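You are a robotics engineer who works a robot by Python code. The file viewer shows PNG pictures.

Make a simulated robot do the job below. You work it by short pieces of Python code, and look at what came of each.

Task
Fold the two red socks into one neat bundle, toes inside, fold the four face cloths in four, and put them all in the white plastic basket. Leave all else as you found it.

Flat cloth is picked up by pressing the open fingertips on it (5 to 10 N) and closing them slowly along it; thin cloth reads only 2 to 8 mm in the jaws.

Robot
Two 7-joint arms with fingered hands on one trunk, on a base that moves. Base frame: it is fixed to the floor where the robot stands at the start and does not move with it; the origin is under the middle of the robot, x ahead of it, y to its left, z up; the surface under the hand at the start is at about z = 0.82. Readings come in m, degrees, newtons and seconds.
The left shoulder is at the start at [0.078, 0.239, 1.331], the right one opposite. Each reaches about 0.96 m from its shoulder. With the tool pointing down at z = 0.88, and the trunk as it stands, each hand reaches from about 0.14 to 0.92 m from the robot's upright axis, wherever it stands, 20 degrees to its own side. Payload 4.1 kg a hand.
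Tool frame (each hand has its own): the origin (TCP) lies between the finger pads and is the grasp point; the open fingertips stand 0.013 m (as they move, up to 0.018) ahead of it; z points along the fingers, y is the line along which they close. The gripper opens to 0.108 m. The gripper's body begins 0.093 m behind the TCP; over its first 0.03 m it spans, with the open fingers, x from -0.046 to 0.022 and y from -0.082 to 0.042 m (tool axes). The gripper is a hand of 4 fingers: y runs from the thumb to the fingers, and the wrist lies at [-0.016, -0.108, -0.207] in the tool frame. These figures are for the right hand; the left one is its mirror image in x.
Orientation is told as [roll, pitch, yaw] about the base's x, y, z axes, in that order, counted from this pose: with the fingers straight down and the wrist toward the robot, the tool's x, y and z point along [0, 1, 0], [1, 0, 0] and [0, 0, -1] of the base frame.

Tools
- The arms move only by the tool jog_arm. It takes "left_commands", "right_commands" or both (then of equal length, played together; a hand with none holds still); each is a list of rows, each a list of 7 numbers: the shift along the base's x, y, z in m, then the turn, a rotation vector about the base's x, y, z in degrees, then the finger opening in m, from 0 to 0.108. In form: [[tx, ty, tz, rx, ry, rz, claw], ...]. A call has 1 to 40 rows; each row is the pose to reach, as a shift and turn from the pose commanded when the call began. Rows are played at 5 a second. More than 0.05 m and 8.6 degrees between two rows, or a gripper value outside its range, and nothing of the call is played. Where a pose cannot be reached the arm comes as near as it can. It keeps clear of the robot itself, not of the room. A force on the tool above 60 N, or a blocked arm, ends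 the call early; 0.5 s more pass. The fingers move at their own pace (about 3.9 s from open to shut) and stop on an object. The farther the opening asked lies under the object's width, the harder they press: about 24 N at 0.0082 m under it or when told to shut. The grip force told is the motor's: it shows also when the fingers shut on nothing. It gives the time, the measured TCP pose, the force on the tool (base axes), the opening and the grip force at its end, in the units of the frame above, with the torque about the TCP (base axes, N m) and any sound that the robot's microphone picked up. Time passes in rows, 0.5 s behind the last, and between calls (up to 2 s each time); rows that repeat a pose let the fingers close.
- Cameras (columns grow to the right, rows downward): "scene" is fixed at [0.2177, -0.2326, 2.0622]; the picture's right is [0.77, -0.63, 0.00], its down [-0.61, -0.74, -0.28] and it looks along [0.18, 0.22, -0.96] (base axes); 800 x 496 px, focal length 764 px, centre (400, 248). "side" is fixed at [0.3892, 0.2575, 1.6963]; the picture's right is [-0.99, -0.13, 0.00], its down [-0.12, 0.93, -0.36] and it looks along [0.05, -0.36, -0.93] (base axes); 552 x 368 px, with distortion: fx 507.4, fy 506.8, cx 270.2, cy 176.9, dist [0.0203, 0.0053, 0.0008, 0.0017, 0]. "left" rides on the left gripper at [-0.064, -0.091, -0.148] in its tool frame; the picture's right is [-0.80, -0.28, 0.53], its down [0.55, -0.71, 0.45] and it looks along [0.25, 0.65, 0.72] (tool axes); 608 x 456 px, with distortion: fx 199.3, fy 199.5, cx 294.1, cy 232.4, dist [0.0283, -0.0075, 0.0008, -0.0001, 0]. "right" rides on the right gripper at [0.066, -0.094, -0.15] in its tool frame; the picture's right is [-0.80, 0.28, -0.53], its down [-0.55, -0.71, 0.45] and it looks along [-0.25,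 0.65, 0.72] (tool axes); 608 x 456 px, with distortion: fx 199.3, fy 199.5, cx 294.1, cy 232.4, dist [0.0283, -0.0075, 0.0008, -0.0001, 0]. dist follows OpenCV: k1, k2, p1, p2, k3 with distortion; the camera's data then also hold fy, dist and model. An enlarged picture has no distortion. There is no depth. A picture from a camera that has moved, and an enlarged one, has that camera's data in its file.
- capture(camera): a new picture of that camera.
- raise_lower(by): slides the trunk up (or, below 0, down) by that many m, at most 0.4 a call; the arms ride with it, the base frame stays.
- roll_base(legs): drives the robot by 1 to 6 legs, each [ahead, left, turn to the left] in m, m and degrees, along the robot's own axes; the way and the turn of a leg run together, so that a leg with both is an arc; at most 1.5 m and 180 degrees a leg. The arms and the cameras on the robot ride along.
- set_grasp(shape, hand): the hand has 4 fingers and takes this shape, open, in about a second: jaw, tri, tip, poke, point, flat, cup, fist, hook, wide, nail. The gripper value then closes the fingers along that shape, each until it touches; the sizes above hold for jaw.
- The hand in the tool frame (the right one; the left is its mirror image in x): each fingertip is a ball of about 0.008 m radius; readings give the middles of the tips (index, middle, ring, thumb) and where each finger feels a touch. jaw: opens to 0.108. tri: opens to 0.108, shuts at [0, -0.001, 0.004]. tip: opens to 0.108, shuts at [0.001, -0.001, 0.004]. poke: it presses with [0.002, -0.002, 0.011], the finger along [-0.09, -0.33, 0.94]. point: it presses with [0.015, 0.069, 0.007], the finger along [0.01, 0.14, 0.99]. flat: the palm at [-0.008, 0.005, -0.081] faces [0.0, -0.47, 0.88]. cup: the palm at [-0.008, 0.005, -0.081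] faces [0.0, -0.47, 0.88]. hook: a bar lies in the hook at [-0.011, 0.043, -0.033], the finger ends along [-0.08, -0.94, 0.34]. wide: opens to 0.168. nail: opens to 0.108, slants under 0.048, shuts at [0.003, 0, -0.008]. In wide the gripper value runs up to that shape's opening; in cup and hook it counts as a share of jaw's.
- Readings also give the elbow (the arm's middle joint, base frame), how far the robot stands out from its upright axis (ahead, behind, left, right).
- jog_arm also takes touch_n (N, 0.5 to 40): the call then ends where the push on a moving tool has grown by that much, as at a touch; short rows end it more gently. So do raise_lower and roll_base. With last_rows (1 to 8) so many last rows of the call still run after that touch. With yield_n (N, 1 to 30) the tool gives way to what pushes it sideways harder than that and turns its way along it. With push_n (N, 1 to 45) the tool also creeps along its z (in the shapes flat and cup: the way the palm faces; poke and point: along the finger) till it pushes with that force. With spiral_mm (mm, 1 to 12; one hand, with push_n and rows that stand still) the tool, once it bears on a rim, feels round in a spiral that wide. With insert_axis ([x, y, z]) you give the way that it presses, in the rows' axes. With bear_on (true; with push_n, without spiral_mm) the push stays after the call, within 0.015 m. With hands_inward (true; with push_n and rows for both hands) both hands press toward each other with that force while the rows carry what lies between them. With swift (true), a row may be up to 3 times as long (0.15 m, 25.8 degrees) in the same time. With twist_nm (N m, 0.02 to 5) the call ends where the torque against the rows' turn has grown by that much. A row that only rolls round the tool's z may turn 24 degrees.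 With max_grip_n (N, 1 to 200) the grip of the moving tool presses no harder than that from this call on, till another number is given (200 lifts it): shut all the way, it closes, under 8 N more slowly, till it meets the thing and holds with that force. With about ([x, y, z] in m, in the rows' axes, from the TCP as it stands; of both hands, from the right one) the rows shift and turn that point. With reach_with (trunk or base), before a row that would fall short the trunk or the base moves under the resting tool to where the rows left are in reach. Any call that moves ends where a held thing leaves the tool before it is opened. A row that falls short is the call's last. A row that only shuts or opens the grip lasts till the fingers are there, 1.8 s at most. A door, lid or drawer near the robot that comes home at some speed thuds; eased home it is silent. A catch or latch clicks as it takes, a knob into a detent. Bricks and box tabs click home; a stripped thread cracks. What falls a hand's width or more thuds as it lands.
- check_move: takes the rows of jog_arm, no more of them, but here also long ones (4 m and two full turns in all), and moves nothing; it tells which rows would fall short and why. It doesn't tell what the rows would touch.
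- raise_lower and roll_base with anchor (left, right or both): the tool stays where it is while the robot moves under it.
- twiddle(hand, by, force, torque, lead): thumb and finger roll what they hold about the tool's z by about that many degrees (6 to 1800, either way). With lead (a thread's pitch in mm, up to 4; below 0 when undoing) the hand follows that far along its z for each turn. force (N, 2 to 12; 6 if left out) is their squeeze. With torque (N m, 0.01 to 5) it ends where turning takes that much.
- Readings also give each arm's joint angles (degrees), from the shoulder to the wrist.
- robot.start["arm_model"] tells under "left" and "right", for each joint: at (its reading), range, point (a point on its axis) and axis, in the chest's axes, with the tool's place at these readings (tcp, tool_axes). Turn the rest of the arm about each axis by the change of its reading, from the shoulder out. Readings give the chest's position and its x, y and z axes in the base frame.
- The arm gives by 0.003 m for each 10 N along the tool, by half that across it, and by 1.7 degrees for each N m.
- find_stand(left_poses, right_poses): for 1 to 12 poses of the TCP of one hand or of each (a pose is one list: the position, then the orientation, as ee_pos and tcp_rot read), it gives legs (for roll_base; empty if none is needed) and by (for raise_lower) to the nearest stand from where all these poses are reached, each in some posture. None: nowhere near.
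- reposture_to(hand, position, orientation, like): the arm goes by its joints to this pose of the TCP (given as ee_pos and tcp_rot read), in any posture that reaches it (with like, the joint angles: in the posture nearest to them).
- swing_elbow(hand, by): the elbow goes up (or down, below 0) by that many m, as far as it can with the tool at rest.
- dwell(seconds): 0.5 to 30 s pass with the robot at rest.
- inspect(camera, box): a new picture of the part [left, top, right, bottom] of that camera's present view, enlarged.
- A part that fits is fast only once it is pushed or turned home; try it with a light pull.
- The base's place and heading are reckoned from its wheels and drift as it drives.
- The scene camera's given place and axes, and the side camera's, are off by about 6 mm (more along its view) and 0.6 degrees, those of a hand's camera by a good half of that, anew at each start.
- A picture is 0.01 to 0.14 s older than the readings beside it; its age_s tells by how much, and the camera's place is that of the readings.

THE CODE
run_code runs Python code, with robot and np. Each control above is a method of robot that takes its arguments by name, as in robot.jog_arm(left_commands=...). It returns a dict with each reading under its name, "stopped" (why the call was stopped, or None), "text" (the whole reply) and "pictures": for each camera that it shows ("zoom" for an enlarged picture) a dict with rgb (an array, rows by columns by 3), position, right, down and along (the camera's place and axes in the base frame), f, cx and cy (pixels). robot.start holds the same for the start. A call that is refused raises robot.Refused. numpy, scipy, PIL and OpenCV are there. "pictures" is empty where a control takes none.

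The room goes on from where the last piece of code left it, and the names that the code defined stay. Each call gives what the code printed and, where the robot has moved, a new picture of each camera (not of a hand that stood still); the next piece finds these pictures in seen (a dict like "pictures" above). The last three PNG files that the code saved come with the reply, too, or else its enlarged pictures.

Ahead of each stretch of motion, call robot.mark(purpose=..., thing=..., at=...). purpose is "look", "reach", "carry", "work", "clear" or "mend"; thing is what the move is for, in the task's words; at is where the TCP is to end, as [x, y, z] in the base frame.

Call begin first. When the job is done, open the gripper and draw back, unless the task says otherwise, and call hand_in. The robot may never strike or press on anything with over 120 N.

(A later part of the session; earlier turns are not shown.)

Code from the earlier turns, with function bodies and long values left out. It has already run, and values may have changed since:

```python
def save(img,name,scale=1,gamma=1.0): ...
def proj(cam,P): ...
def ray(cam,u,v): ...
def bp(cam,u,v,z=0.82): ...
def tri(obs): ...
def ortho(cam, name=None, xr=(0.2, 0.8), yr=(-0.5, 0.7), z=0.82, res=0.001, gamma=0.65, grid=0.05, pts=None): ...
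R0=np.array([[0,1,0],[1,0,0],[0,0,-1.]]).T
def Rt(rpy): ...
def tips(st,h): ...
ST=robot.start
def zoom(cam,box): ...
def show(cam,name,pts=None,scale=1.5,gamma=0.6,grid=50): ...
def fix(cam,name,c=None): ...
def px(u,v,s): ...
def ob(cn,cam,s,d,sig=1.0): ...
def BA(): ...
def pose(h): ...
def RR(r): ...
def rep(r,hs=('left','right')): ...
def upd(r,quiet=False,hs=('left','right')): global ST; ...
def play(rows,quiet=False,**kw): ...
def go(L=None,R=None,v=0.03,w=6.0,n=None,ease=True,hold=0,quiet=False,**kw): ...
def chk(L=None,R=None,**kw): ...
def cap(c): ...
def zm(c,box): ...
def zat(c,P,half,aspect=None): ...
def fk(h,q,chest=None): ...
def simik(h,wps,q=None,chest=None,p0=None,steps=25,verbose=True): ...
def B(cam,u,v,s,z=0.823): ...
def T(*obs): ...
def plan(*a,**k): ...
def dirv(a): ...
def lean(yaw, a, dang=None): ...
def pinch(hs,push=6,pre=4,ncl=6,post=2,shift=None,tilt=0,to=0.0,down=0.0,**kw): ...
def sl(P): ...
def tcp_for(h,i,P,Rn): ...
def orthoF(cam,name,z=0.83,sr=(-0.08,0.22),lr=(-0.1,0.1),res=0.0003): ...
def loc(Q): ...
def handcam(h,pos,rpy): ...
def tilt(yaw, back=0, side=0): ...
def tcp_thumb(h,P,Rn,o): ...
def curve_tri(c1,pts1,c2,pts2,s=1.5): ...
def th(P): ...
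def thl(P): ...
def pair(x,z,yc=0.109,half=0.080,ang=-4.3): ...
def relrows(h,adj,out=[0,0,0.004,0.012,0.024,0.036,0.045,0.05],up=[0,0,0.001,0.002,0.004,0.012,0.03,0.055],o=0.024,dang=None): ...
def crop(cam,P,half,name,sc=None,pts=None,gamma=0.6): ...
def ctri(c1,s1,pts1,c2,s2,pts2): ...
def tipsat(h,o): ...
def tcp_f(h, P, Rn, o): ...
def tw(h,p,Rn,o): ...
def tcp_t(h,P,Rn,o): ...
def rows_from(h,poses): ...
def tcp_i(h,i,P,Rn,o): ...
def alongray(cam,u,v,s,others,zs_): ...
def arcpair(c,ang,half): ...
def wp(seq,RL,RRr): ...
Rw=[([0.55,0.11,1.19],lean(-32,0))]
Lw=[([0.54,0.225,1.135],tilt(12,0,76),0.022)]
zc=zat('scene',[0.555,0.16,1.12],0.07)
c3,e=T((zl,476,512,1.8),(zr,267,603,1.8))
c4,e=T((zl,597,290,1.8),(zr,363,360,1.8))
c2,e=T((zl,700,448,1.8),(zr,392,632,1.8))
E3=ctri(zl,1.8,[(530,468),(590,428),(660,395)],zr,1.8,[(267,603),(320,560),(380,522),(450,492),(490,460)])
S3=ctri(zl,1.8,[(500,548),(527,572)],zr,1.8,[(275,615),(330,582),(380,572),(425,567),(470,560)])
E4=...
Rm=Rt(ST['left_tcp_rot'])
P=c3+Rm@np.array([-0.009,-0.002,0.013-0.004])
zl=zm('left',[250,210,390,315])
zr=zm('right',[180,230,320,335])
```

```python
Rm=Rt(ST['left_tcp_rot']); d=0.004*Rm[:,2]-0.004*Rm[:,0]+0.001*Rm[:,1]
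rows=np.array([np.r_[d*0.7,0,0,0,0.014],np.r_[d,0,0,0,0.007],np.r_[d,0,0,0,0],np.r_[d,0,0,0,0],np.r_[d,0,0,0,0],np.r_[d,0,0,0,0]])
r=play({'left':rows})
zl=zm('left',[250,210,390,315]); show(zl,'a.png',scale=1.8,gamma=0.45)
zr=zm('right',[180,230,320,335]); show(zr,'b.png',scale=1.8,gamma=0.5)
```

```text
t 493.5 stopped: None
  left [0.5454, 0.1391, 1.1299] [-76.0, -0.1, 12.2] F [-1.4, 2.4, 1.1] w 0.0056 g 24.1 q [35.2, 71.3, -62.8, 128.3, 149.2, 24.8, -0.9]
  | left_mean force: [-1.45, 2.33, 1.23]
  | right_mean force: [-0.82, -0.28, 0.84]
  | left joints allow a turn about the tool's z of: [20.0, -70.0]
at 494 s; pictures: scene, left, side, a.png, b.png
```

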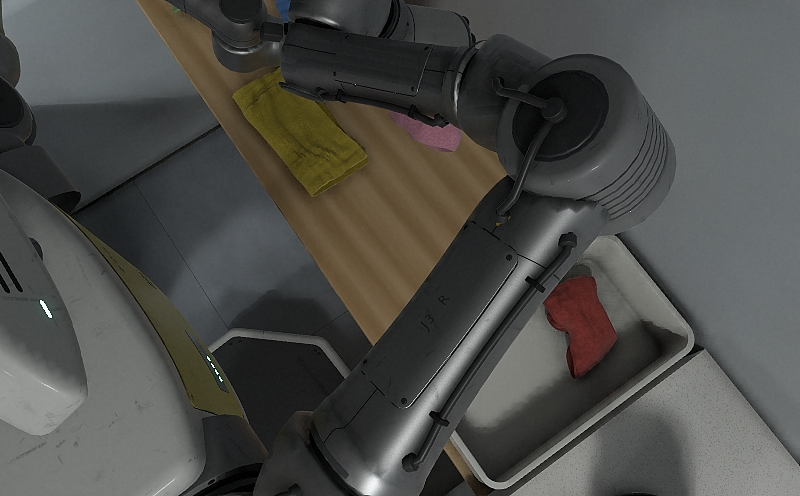

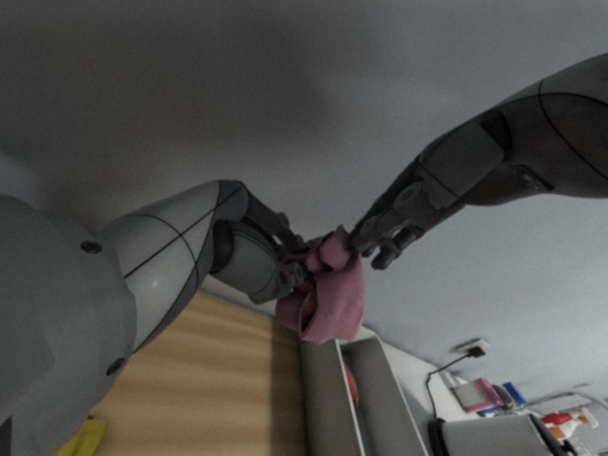

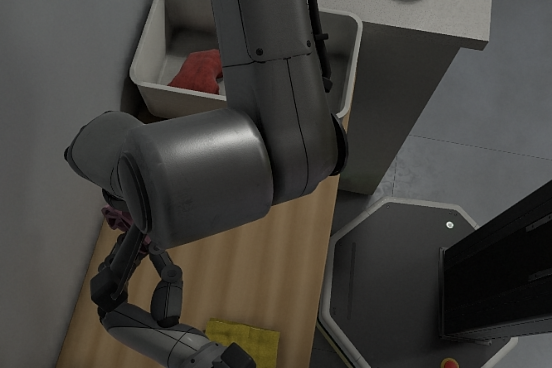

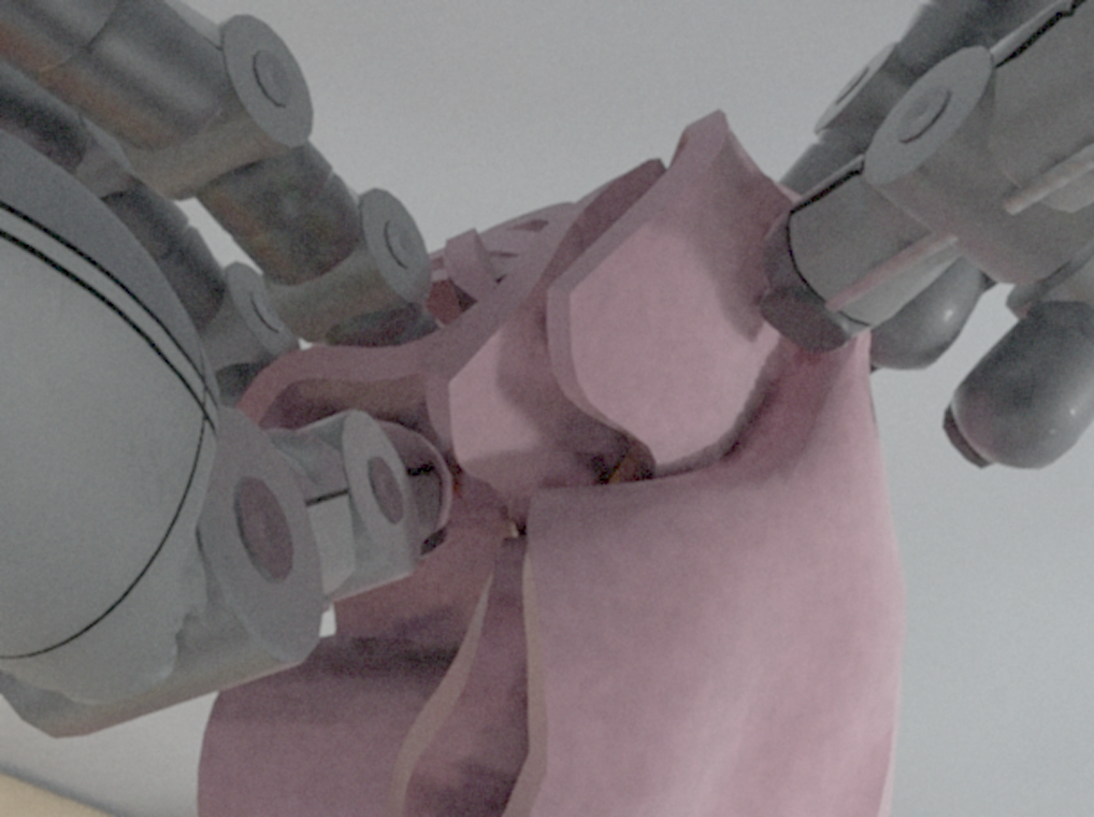

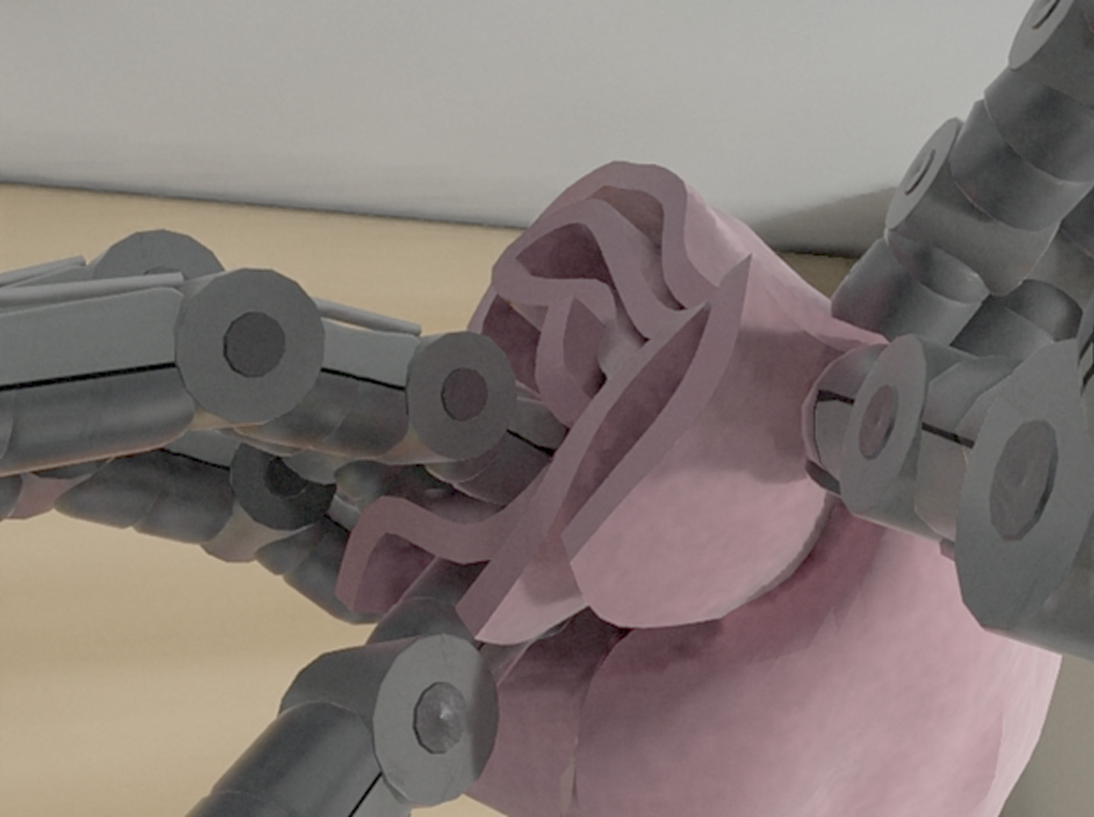

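```python
Rw=[([0.552,0.075,1.19],lean(-18,0),0.03),([0.55,0.05,1.13],tilt(0,0,-12),0.03),([0.545,0.08,1.06],tilt(12,0,-42),0.03),([0.54,0.155,1.03],tilt(20,0,-66),0.026)]
Lw=[([0.545,0.19,1.15],tilt(0,0,62),0),([0.545,0.26,1.19],tilt(-30,0,35),0),([0.54,0.31,1.215],tilt(-68,1,10),0),([0.535,0.325,1.22],tilt(-100,2,-6),0)]
rows=plan(L=Lw,R=Rw,v=0.022,w=6.5)
rows['right'][:,6]=0.026
pre=3
rows['left']=np.vstack([np.zeros((pre,7)),rows['left']]); rows['right']=np.vstack([np.tile(np.r_[np.zeros(6),0.026],(pre,1)),rows['right']])
print(len(rows['left']),robot.check_move(left_commands=rows['left'].round(5).tolist(),right_commands=rows['right'].round(5).tolist())['text'])
simik('right',[(w[0],w[1]) for w in Rw]); simik('left',[(w[0],w[1]) for w in Lw])
```

```text
27 every row is in reach
left fingertips at the last pose, as now bent (base frame): [[0.523, 0.319, 1.215], [0.544, 0.317, 1.218], [0.56, 0.316, 1.223], [0.534, 0.33, 1.22]]
right fingertips at the last pose, as now bent (base frame): [[0.548, 0.163, 1.031], [0.547, 0.156, 1.019], [0.546, 0.146, 1.004], [0.535, 0.155, 1.032]]
right [0.552 0.075 1.19 ] err 0.000 q [ 110.   24. -105.  118.   67.  -80.  139.] elbow [ 0.455 -0.207  1.564] wrist [0.444 0.093 1.397]
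right [0.55 0.05 1.13] err 0.000 q [  97.   35. -113.  125.   34.  -64.  137.] elbow [ 0.464 -0.305  1.498] wrist [ 0.442 -0.009  1.329]
right [0.545 0.08  1.06 ] err 0.000 q [  66.   42. -101.  110.   -5.  -32.  143.] elbow [ 0.42  -0.401  1.323] wrist [ 0.47  -0.09   1.203]
right [0.54  0.155 1.03 ] err 0.000 q [ 43.  28. -78.  86. -16.  -0. 140.] elbow [ 0.35  -0.356  1.169] wrist [ 0.505 -0.066  1.099]
left [0.545 0.19  1.15 ] err 0.000 q [ 57.  82. -79. 124. 159.   6.  -7.] elbow [0.251 0.588 1.428] wrist [0.437 0.38  1.233]
left [0.545 0.26  1.19 ] err 0.000 q [  91.   85. -105.  116.  142.  -25.   -9.] elbow [0.262 0.567 1.531] wrist [0.517 0.428 1.35 ]
left [0.54  0.31  1.215] err 0.000 q [ 93.  86. -98. 113. 133. -48. -40.] elbow [0.261 0.565 1.54 ] wrist [0.549 0.427 1.418]
left [0.535 0.325 1.22 ] err 0.000 q [ 89.  87. -91. 113. 134. -57. -74.] elbow [0.254 0.57  1.535] wrist [0.547 0.425 1.431]
at 494 s; pictures: scene, side
```

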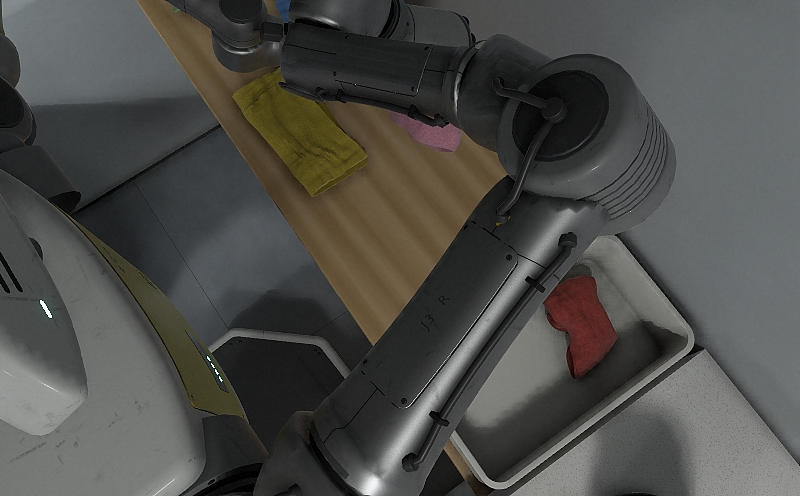

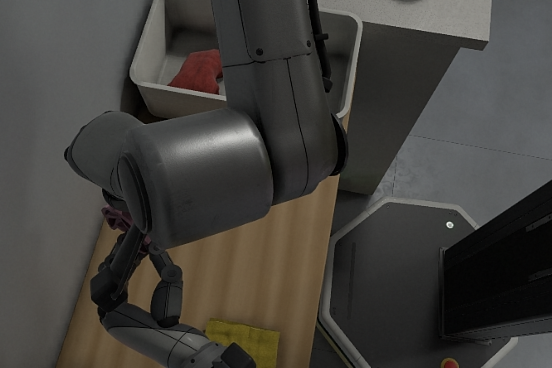

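```python
robot.mark(purpose='work',thing='pink face cloth (hang it from one corner)',at=[0.535,0.325,1.22])
r=play(rows); print(ST['right_elbow'])
```

```text
t 500.9 stopped: None
  left [0.5341, 0.3259, 1.22] [5.7, 2.0, -100.0] F [0.0, 1.1, 0.9] w 0.001 g 24.0 q [79.1, 88.0, -78.2, 114.3, 130.4, -60.2, -70.1]
  right [0.5399, 0.1548, 1.0299] [66.1, -0.1, 19.8] F [-2.6, 0.9, 0.2] w 0.0262 g 0.1 q [42.6, 28.2, -78.4, 87.8, -14.8, -1.4, 139.2]
  | left joints allow a turn about the tool's z of: [150.0, -100.0]
  | right joints allow a turn about the tool's z of: [70.0, -100.0]
[0.348, -0.36, 1.167]
at 501 s; pictures: scene, right, left, side
```

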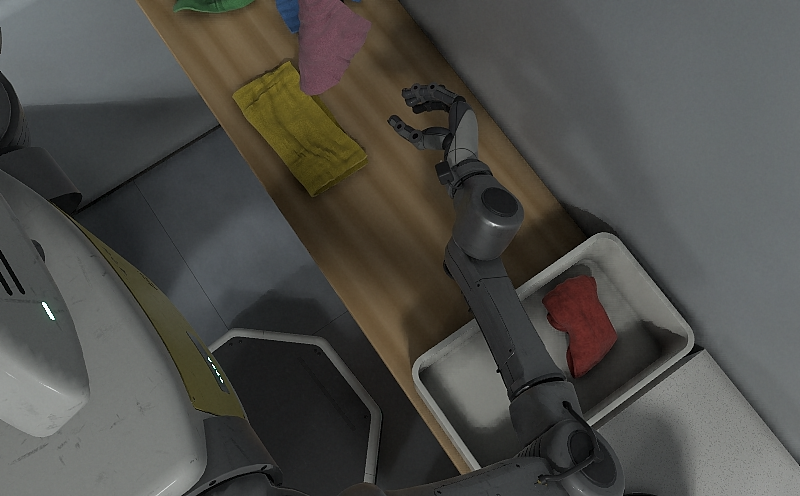

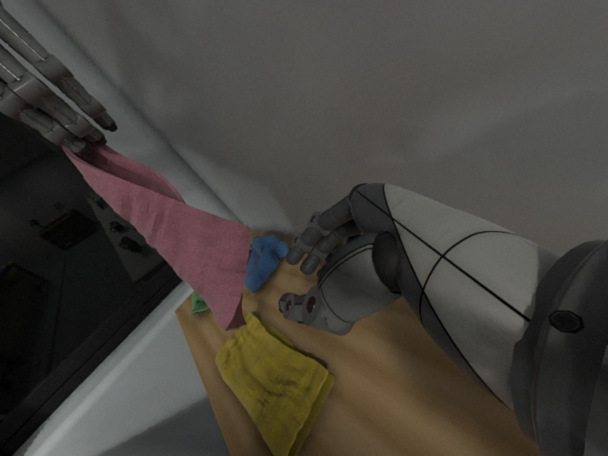

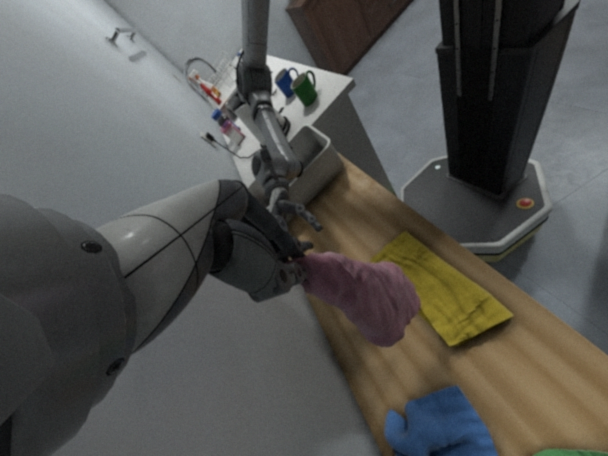

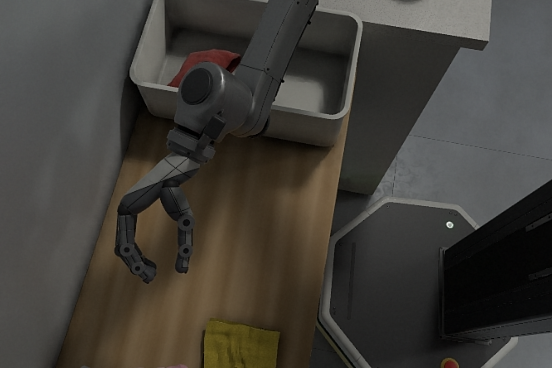

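```python
zr=zat('right',[0.53,0.29,1.08],0.15); show(zr,'a.png',scale=1.8,gamma=0.5)
zl=zm('left',[240,210,480,390]); show(zl,'b.png',scale=1.8,gamma=0.5)
zc=zat('scene',[0.52,0.26,1.02],0.10); show(zc,'c.png',scale=1.4,gamma=0.7)
```

```text
at 501 s; pictures: a.png, b.png, c.png
```

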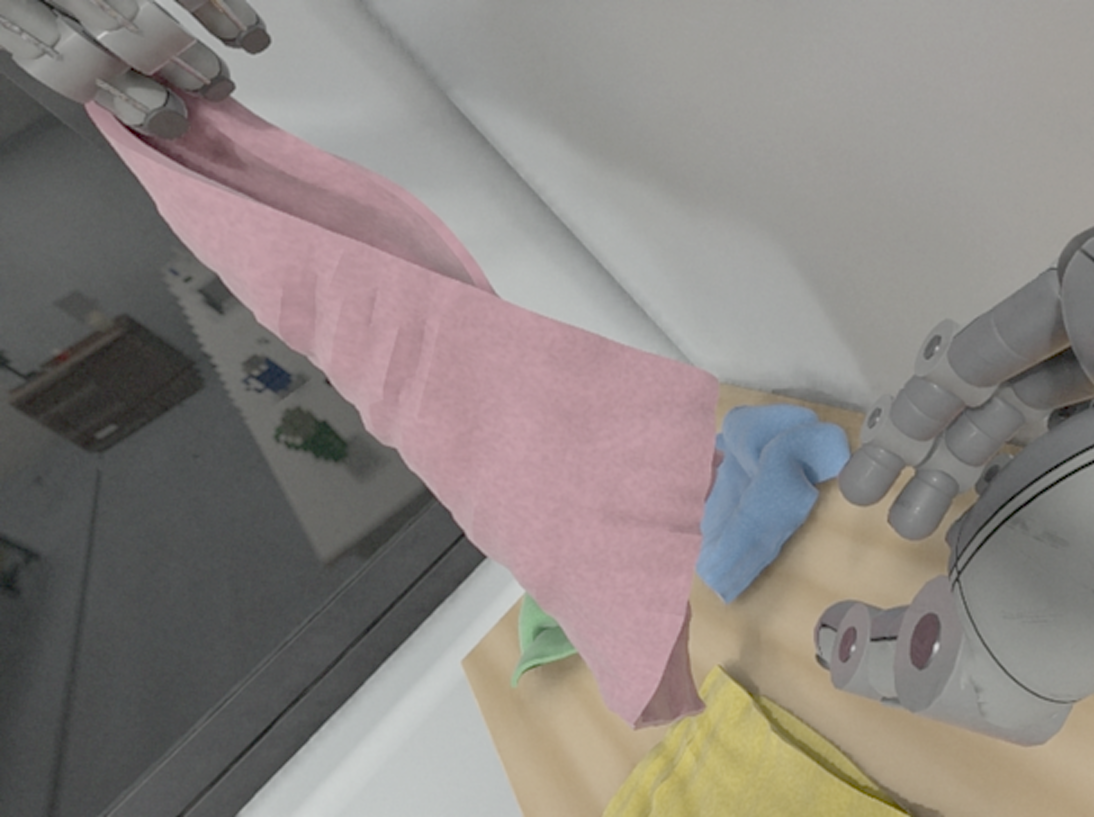

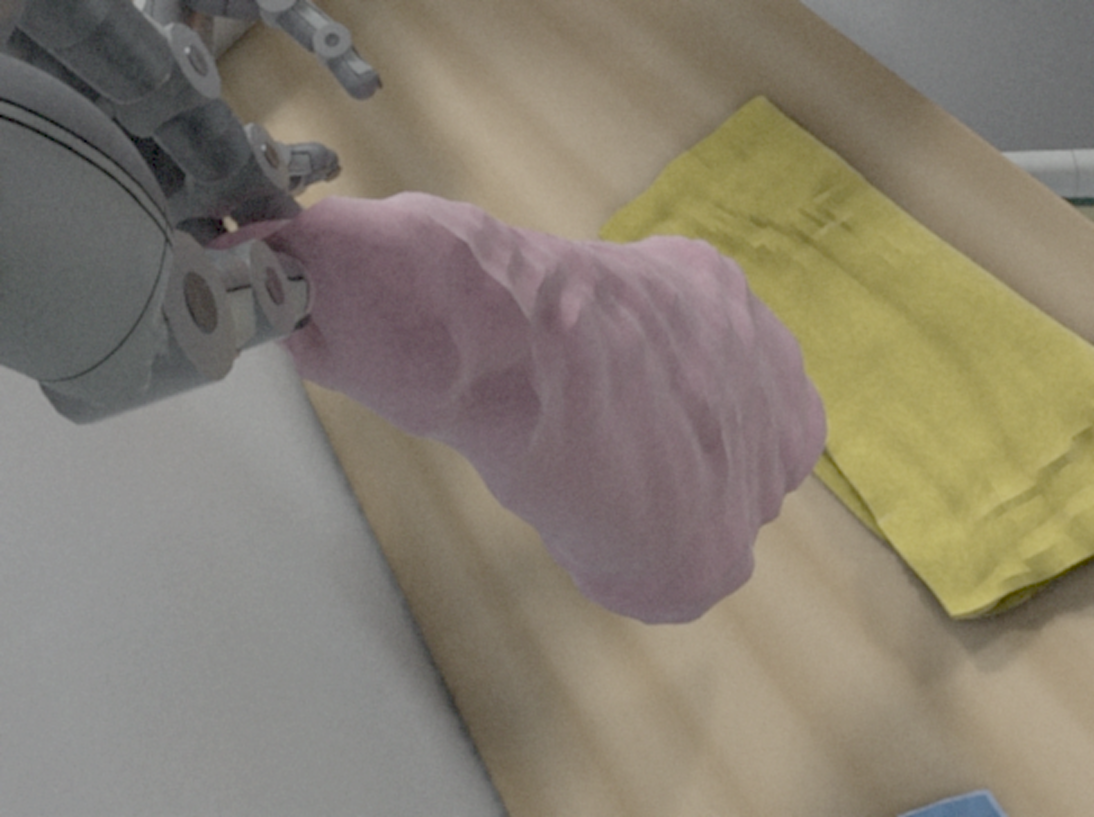

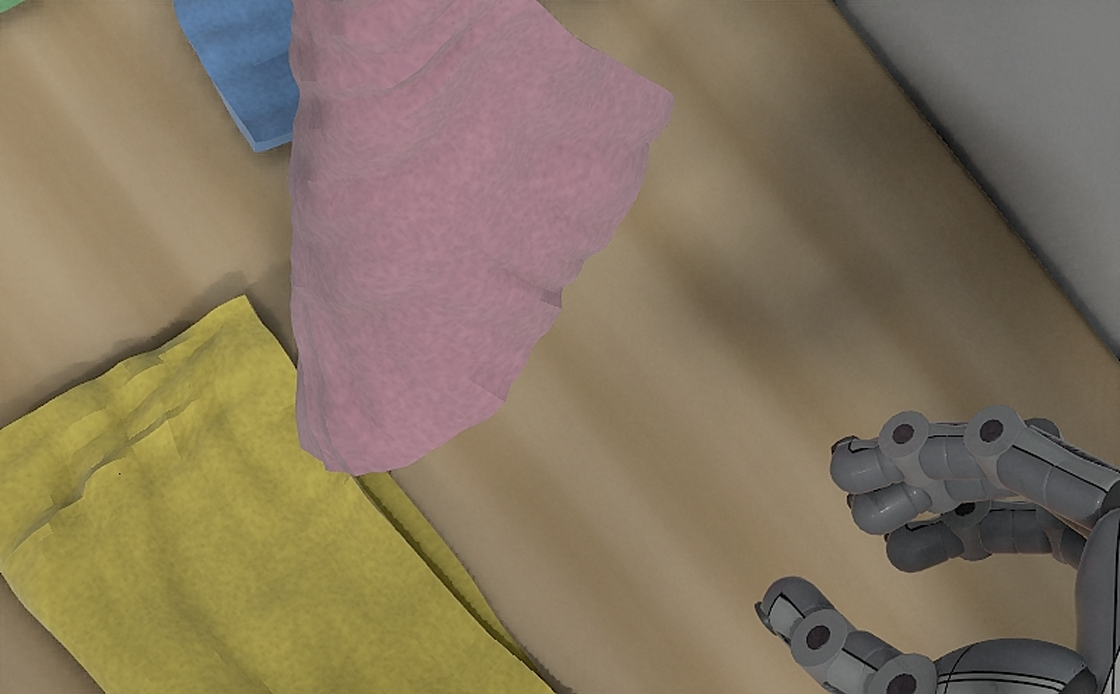

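```python
c2,e=T((zr,717,380,1.8),(zc,672,97,1.4)); print(c2.round(4),e)
E1=ctri(zr,1.8,[(670,358),(600,335),(540,313)],zc,1.4,[(672,97),(630,70),(580,40),(540,0)])
E2=ctri(zr,1.8,[(716,430),(705,500),(700,540),(688,600),(660,680)],zc,1.4,[(672,97),(650,145),(635,205),(585,265),(560,305),(505,405),(420,460)])
for yw in (-150,-165,-175):
    Lw=[([0.50,0.33,1.22],tilt(yw,2,-6),0)]; print(yw); chk(L=Lw,w=6)
simik('right',[([0.56,0.25,1.02],tilt(55,0,-68))])
```

```text
[0.5904 0.297  1.0336] 0.3
(670, 358) [0.58  0.292 1.058] 0.0
(600, 335) [0.566 0.293 1.084] 0.0
(540, 313) [0.556 0.293 1.104] 0.0
(716, 430) [0.572 0.288 1.023] 0.1
(705, 500) [0.546 0.282 1.008] 0.3
(700, 540) [0.532 0.28  1.   ] 0.4
(688, 600) [0.511 0.272 0.991] 0.4
(660, 680) [0.482 0.277 0.975] 0.1
-150
10 rows
every row is in reach
left fingertips at the last pose, as now bent (base frame): [[0.489, 0.331, 1.214], [0.499, 0.318, 1.218], [0.511, 0.305, 1.223], [0.503, 0.333, 1.219]]
-165
13 rows
every row is in reach
left fingertips at the last pose, as now bent (base frame): [[0.49, 0.334, 1.214], [0.496, 0.319, 1.218], [0.505, 0.303, 1.223], [0.504, 0.332, 1.219]]
-175
15 rows
every row is in reach
left fingertips at the last pose, as now bent (base frame): [[0.491, 0.336, 1.214], [0.495, 0.319, 1.218], [0.5, 0.302, 1.223], [0.505, 0.332, 1.219]]
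right [0.56 0.25 1.02] err 0.003 q [  65.   -6. -115.   17.   20.   64.  133.] elbow [ 0.393 -0.113  1.222] wrist [0.659 0.046 1.081]
at 501 s; pictures: scene, side
```

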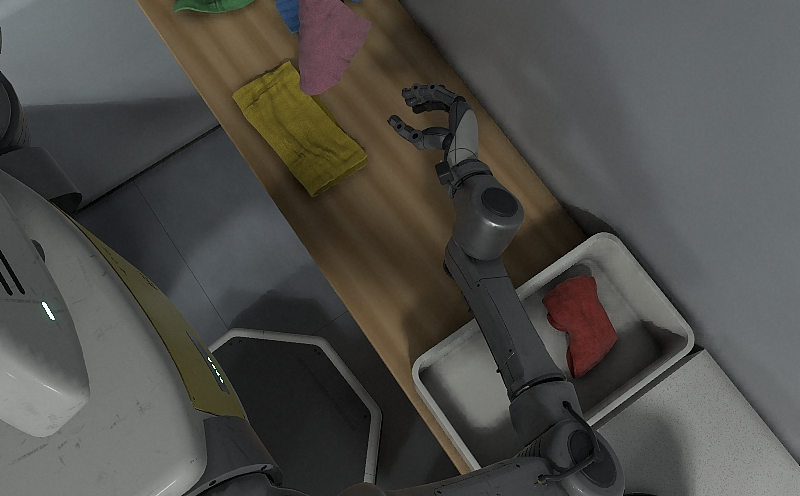

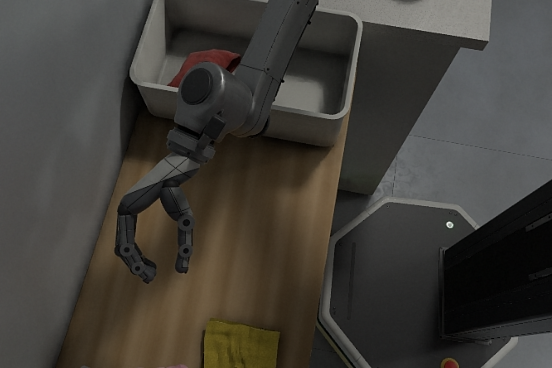

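```python
r=go(L=[([0.515,0.325,1.22],tilt(-171,2,-6),0)],R=[([0.545,0.175,1.045],tilt(28,0,-66),0.026)],w=6)
```

```text
t 505.1 stopped: None
  left [0.5157, 0.3242, 1.22] [6.2, 2.0, -170.9] F [0.5, 0.1, 0.5] w 0.001 g 24.0 q [81.5, 73.7, -76.2, 105.4, 130.8, -99.1, -123.6]
  right [0.5454, 0.1755, 1.0453] [66.1, 0.2, 27.9] F [-4.5, 0.9, -1.4] w 0.0262 g 0.0 q [50.4, 26.5, -83.3, 82.3, -10.7, 7.4, 140.1]
  | left joints allow a turn about the tool's z of: [70.0, -120.0]
  | right joints allow a turn about the tool's z of: [60.0, -80.0]
at 505 s; pictures: scene, right, left, side
```

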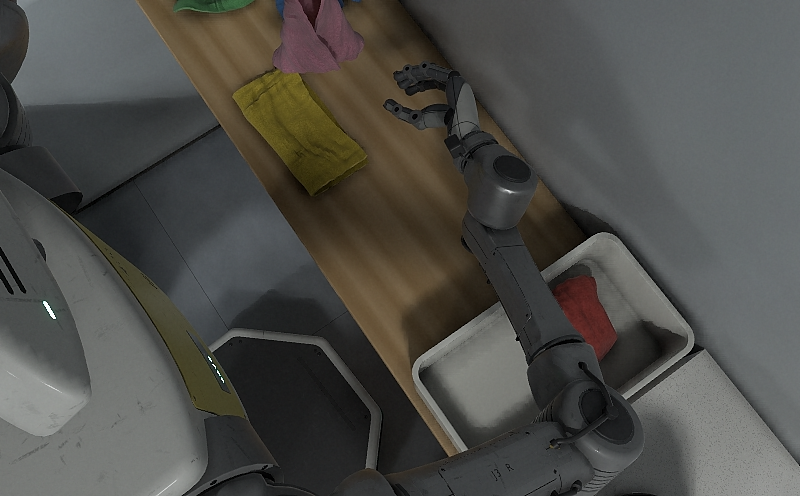

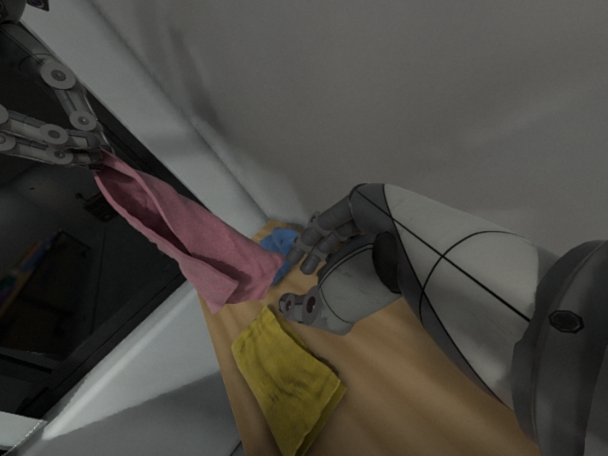

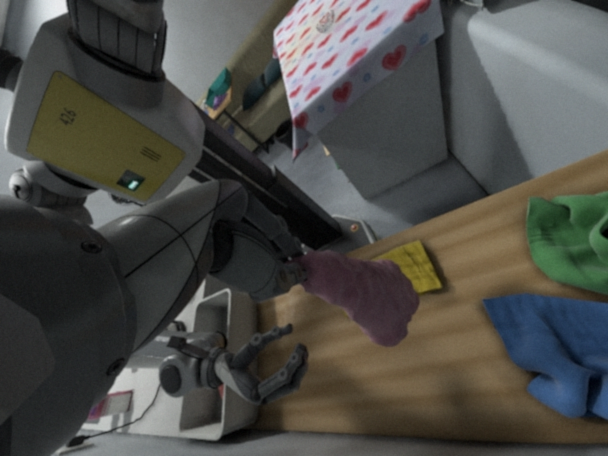

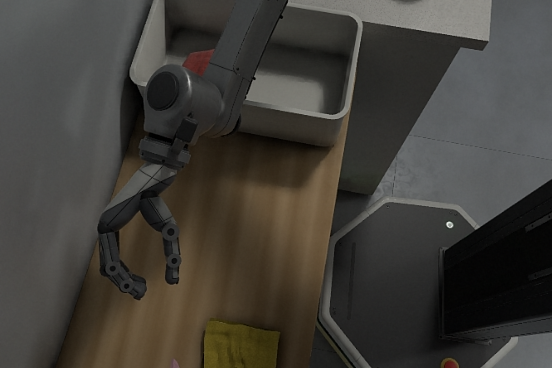

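```python
zr=zat('right',[0.505,0.27,1.05],0.08); show(zr,'a.png',scale=1.8,gamma=0.5)
zc=zat('scene',[0.50,0.27,1.04],0.08); show(zc,'c.png',scale=1.4,gamma=0.7)
```

```text
at 505 s; pictures: a.png, c.png
```

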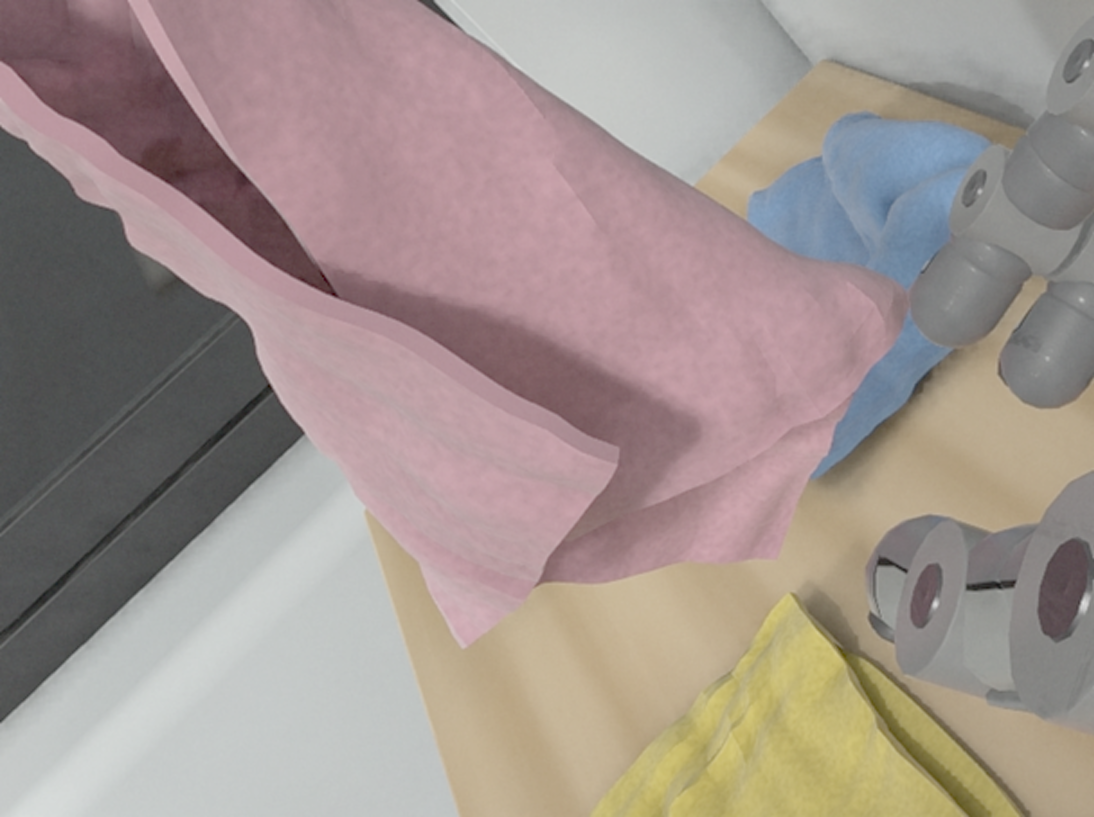

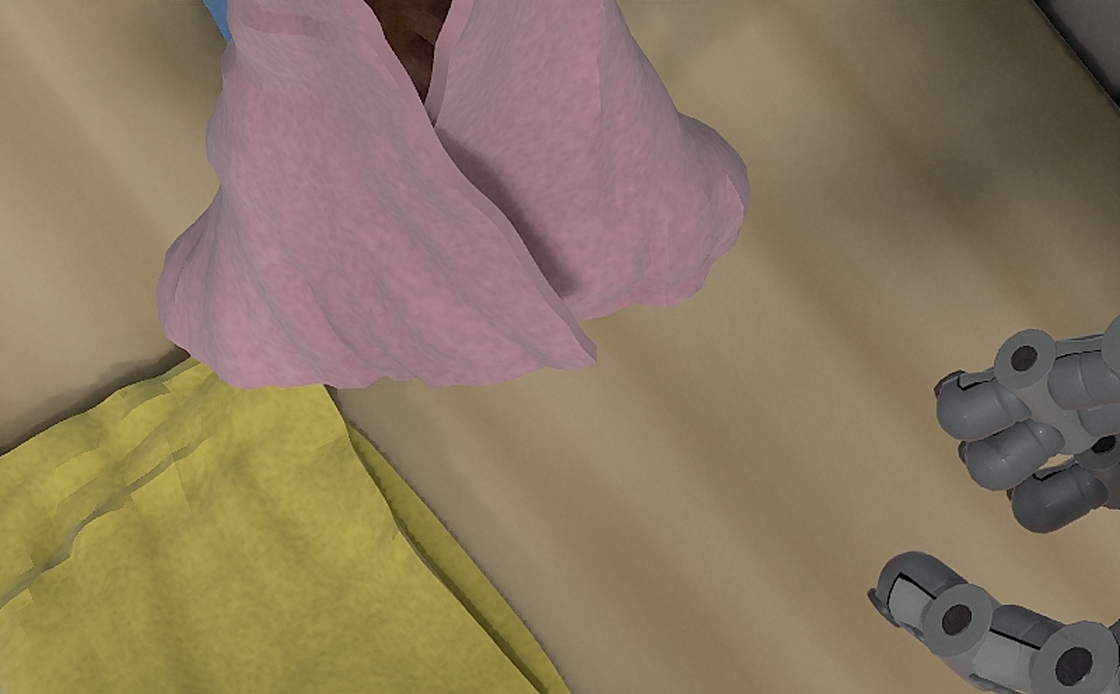

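```python
c2,e=T((zr,618,456,1.8),(zc,596,358,1.4)); print(c2.round(4),e)
E1=ctri(zr,1.8,[(560,425),(490,388),(400,332),(330,300)],zc,1.4,[(596,355),(565,315),(530,265),(500,220),(465,180),(435,125),(400,60)])
E2=ctri(zr,1.8,[(595,497),(560,540),(535,590),(500,620),(465,645)],zc,1.4,[(593,367),(545,368),(490,383),(430,386),(390,378),(360,388),(240,388)])
print('other bottom'); E3=ctri(zr,1.8,[(600,525),(680,495),(760,452),(830,412)],zc,1.4,[(560,320),(590,320),(640,305),(680,303),(705,285),(735,240)])
print('other edge'); E4=ctri(zr,1.8,[(180,70),(230,155),(300,240)],zc,1.4,[(462,0),(445,50),(432,115)])
Rn=tilt(34,0,-66); Rm=Rn.as_matrix()@R0
for nm,E in (('top',E1),('low',E2),('ob',E3),('oe',E4)): print(nm,((E-c2)@Rm).round(3).tolist())
```

```text
[0.5072 0.2654 1.0336] 0.6
(560, 425) [0.505 0.27  1.045] 0.1
(490, 388) [0.502 0.274 1.06 ] 0.0
(400, 332) [0.499 0.283 1.077] 0.1
(330, 300) [0.495 0.286 1.09 ] 0.0
(595, 497) [0.498 0.275 1.026] 0.1
(560, 540) [0.487 0.283 1.02 ] 0.1
(535, 590) [0.472 0.309 1.   ] 0.0
(500, 620) [0.46  0.32  0.995] 0.0
(465, 645) [0.448 0.334 0.989] 0.0
other bottom
(600, 525) [0.501 0.279 1.023] 23.6
(680, 495) [0.512 0.293 1.001] 10.9
(760, 452) [0.527 0.297 0.986] 0.1
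(830, 412) [0.545 0.29  0.983] 0.0
other edge
(180, 70) [0.508 0.302 1.134] 0.1
(230, 155) [0.503 0.304 1.117] 0.0
(300, 240) [0.499 0.306 1.096] 0.0
top [[0.013, 0.001, 0.0], [0.028, 0.0, -0.001], [0.047, 0.003, -0.0], [0.061, 0.002, -0.001]]
low [[-0.002, -0.002, 0.015], [-0.002, -0.007, 0.029], [-0.008, -0.005, 0.065], [-0.006, -0.008, 0.082], [-0.004, -0.011, 0.1]]
ob [[-0.004, 0.003, 0.018], [-0.022, 0.019, 0.032], [-0.037, 0.034, 0.033], [-0.047, 0.045, 0.02]]
oe [[0.104, 0.022, -0.013], [0.09, 0.018, -0.002], [0.073, 0.016, 0.01]]
at 505 s; pictures: none, as the robot has not moved
```

```python
P=c2+Rm@np.array([0.019,-0.003,0.014]); print(P.round(4))
robot.mark(purpose='reach',thing='pink face cloth (second corner)',at=P.round(3).tolist())
r=go(R=[(P-0.05*Rm[:,2],tilt(33,0,-66),0.018),(P,Rn,0.018)],v=0.015)
zr=zm('right',[200,200,380,335]); show(zr,'a.png',scale=1.8,gamma=0.5)
zc=zat('scene',[0.505,0.275,1.04],0.05); show(zc,'c.png',scale=1.4,gamma=0.7)
```

```text
[0.4933 0.2807 1.0452]
t 507.9 stopped: None
  right [0.4928, 0.2809, 1.0447] [66.2, -0.1, 34.2] F [-3.8, -1.4, 0.7] w 0.0161 g 0.0 q [54.1, 14.0, -87.4, 76.4, -8.3, 5.4, 138.5]
  | right joints allow a turn about the tool's z of: [60.0, -70.0]
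at 509 s; pictures: scene, right, side, a.png, c.png
```

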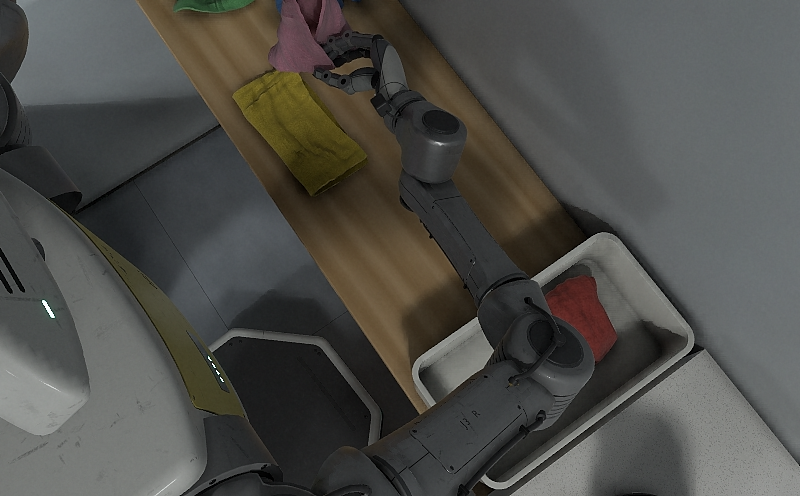

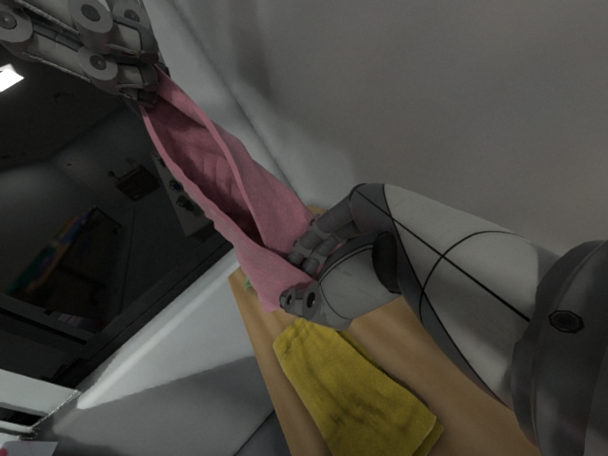

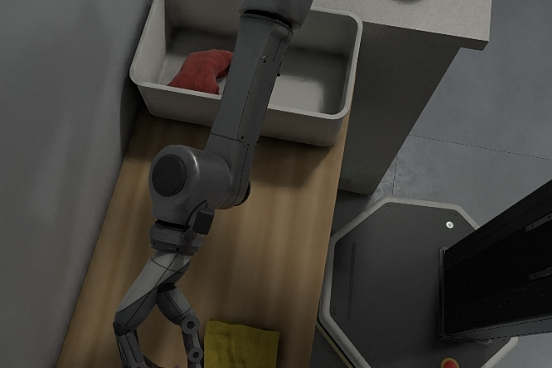

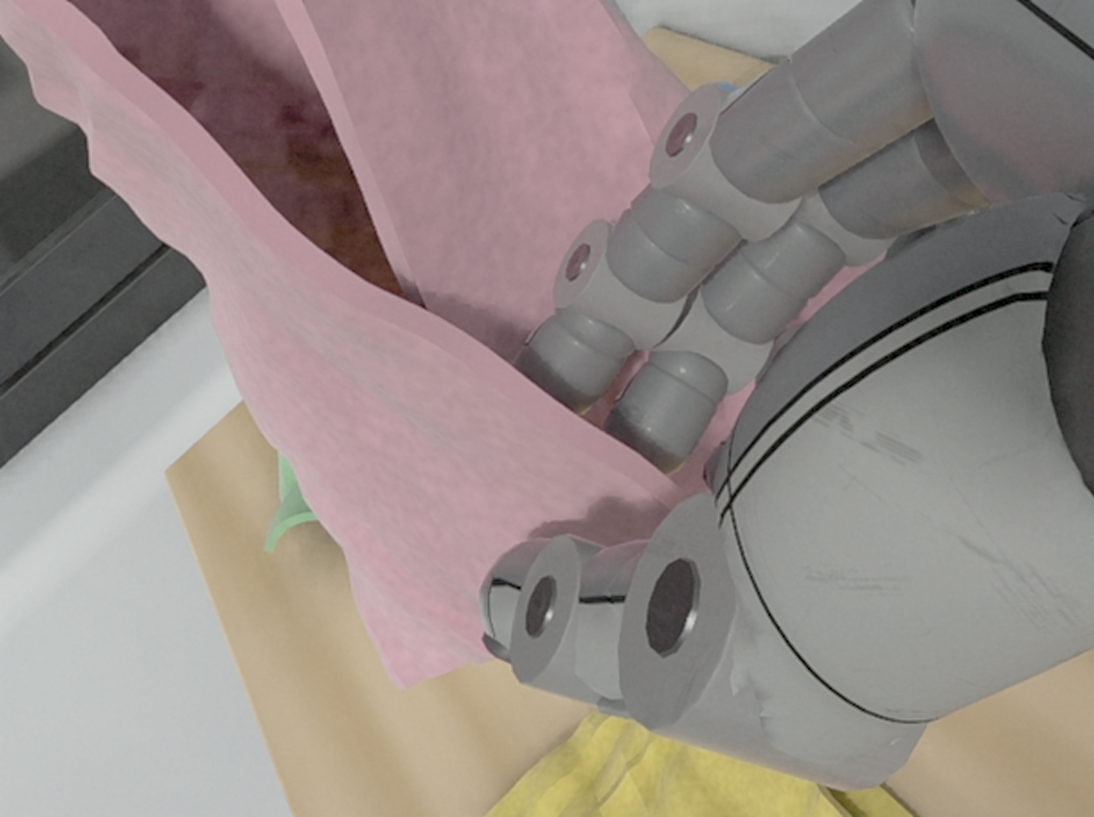

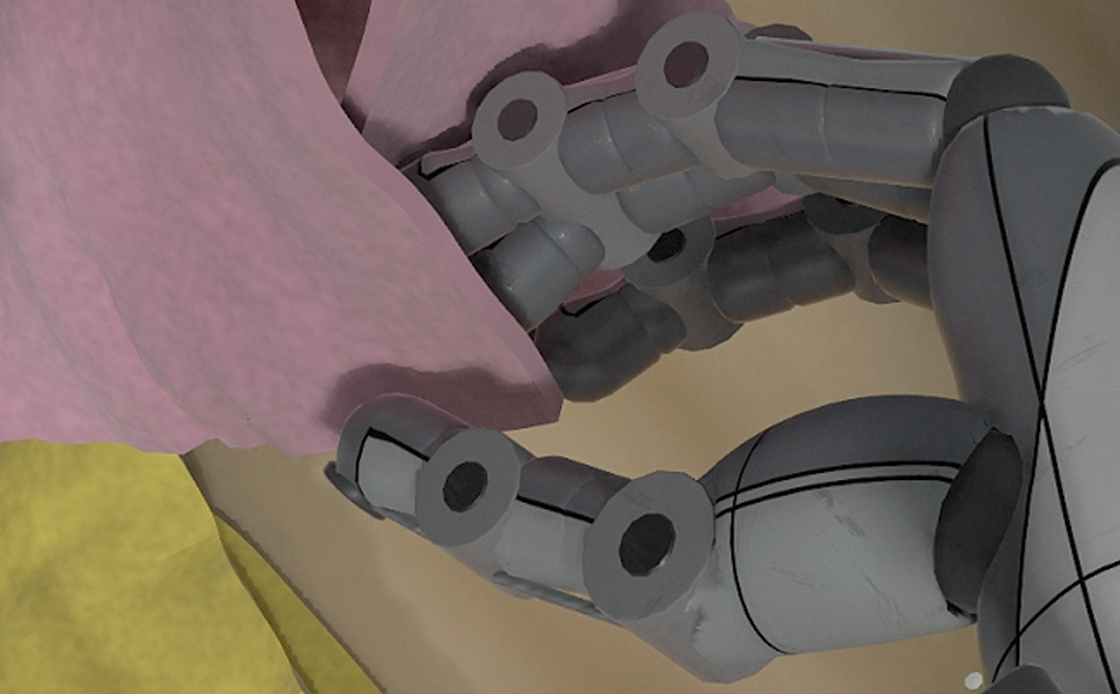

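```python
p,_=pose('right'); Rm=Rt(ST['right_tcp_rot'])
E=ctri(zr,1.8,[(690,500),(600,432),(510,370),(420,315)],zc,1.4,[(560,405),(530,350),(480,275),(420,195),(370,145),(335,95),(295,0)])
print(((E-p)@Rm).round(4))
depth=0.004-np.interp(0,((E-p)@Rm)[:,0],((E-p)@Rm)[:,2]); print('depth',depth)
d=max(0,0.018-depth)*Rm[:,2]+0.002*Rm[:,0]
rows=np.array([np.r_[d*s,0,0,0,o] for s,o in ((0.7,0.018),(1,0.010),(1,0.004),(1,0),(1,0),(1,0))])
r=play({'right':rows})
pl,_=pose('left'); pr,_=pose('right'); print('dist',np.linalg.norm(pl-pr))
YC=0.065
a1=arcpair([0.515,0.25,1.14],50,0.09); a2=arcpair([0.535,0.15,1.125],20,0.094); a3=arcpair([0.56,YC,1.11],0,0.099)
Lw=[(a1[0],tilt(-118,2,0),0),(a2[0],tilt(-65,0,4),0),(a3[0],tilt(-17,0,5),0)]
Rw=[(a1[1],tilt(29,0,-44),0),(a2[1],tilt(23,0,-20),0),(a3[1],tilt(18,0,-5),0)]
chk(L=Lw,R=Rw,v=0.02,w=6.5)
rows=plan(L=Lw,R=Rw,v=0.02,w=6.5)
print(np.linalg.norm(pl+rows['left'][:,:3]-pr-rows['right'][:,:3],axis=1).round(3))
simik('right',[(w[0],w[1]) for w in Rw]+[([0.43,-0.037,0.944],tilt(18,0,-5)),([0.51,-0.037,0.847],tilt(16,4,-5))]); simik('left',[(w[0],w[1]) for w in Lw])
```

```text
(690, 500) [0.502 0.274 1.033] 0.0
(600, 432) [0.499 0.278 1.051] 0.1
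(510, 370) [0.495 0.281 1.068] 0.0
(420, 315) [0.491 0.281 1.084] 0.0
[[-0.0153  0.0039 -0.0047]
 [ 0.0037  0.0034 -0.008 ]
 [ 0.0207  0.0023 -0.0106]
 [ 0.0365 -0.0008 -0.015 ]]
depth 0.01135389010519363
t 512.9 stopped: None
  right [0.4891, 0.286, 1.0446] [66.1, -0.1, 34.2] F [-3.3, 0.0, 0.2] w 0.0021 g 24.0 q [54.0, 13.4, -87.5, 76.4, -8.3, 4.8, 138.4]
  | left_mean force: [1.33, -0.54, 0.77]
  | right_mean force: [-3.21, 0.11, 0.32]
  | right joints allow a turn about the tool's z of: [60.0, -60.0]
dist 0.18156679211794208
26 rows
every row is in reach
left fingertips at the last pose, as now bent (base frame): [[0.566, 0.153, 1.106], [0.57, 0.17, 1.106], [0.57, 0.189, 1.108], [0.556, 0.163, 1.109]]
right fingertips at the last pose, as now bent (base frame): [[0.565, -0.02, 1.107], [0.571, -0.04, 1.105], [0.572, -0.059, 1.108], [0.556, -0.033, 1.109]]
[0.181 0.179 0.178 0.177 0.176 0.176 0.176 0.178 0.179 0.182 0.183 0.184 0.184 0.184 0.185 0.186 0.187 0.189 0.19  0.192 0.193 0.195 0.196 0.197 0.198 0.198]
right [0.515 0.192 1.071] err 0.000 q [  75.   28. -106.   98.   -5.  -17.  146.] elbow [ 0.459 -0.304  1.342] wrist [0.496 0.004 1.209]
right [0.535 0.062 1.093] err 0.000 q [  98.   37. -126.  117.    6.  -33.  144.] elbow [ 0.461 -0.319  1.499] wrist [ 0.469 -0.06   1.282]
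right [ 0.56  -0.034  1.11 ] err 0.000 q [ 109.   39. -138.  123.   14.  -39.  139.] elbow [ 0.442 -0.318  1.573] wrist [ 0.468 -0.1    1.315]
right [ 0.43  -0.037  0.944] err 0.000 q [  84.   28. -141.  124.   -4.  -65.  147.] elbow [ 0.468 -0.302  1.389] wrist [ 0.338 -0.103  1.149]
right [ 0.51  -0.037  0.847] err 0.000 q [  77.   24. -139.   98.   -1.  -45.  147.] elbow [ 0.46  -0.289  1.334] wrist [ 0.429 -0.096  1.059]
left [0.515 0.308 1.209] err 0.000 q [ 81.  81. -80. 110. 134. -73. -81.] elbow [0.291 0.558 1.503] wrist [0.577 0.389 1.42 ]
left [0.535 0.238 1.157] err 0.000 q [ 84.  81. -96. 126. 101. -31. -12.] elbow [0.286 0.56  1.505] wrist [0.517 0.349 1.362]
left [0.56  0.164 1.11 ] err 0.000 q [ 63.  67. -86. 131.  31. -56.  83.] elbow [0.334 0.534 1.39 ] wrist [0.466 0.228 1.315]
at 513 s; pictures: scene, right, side
```

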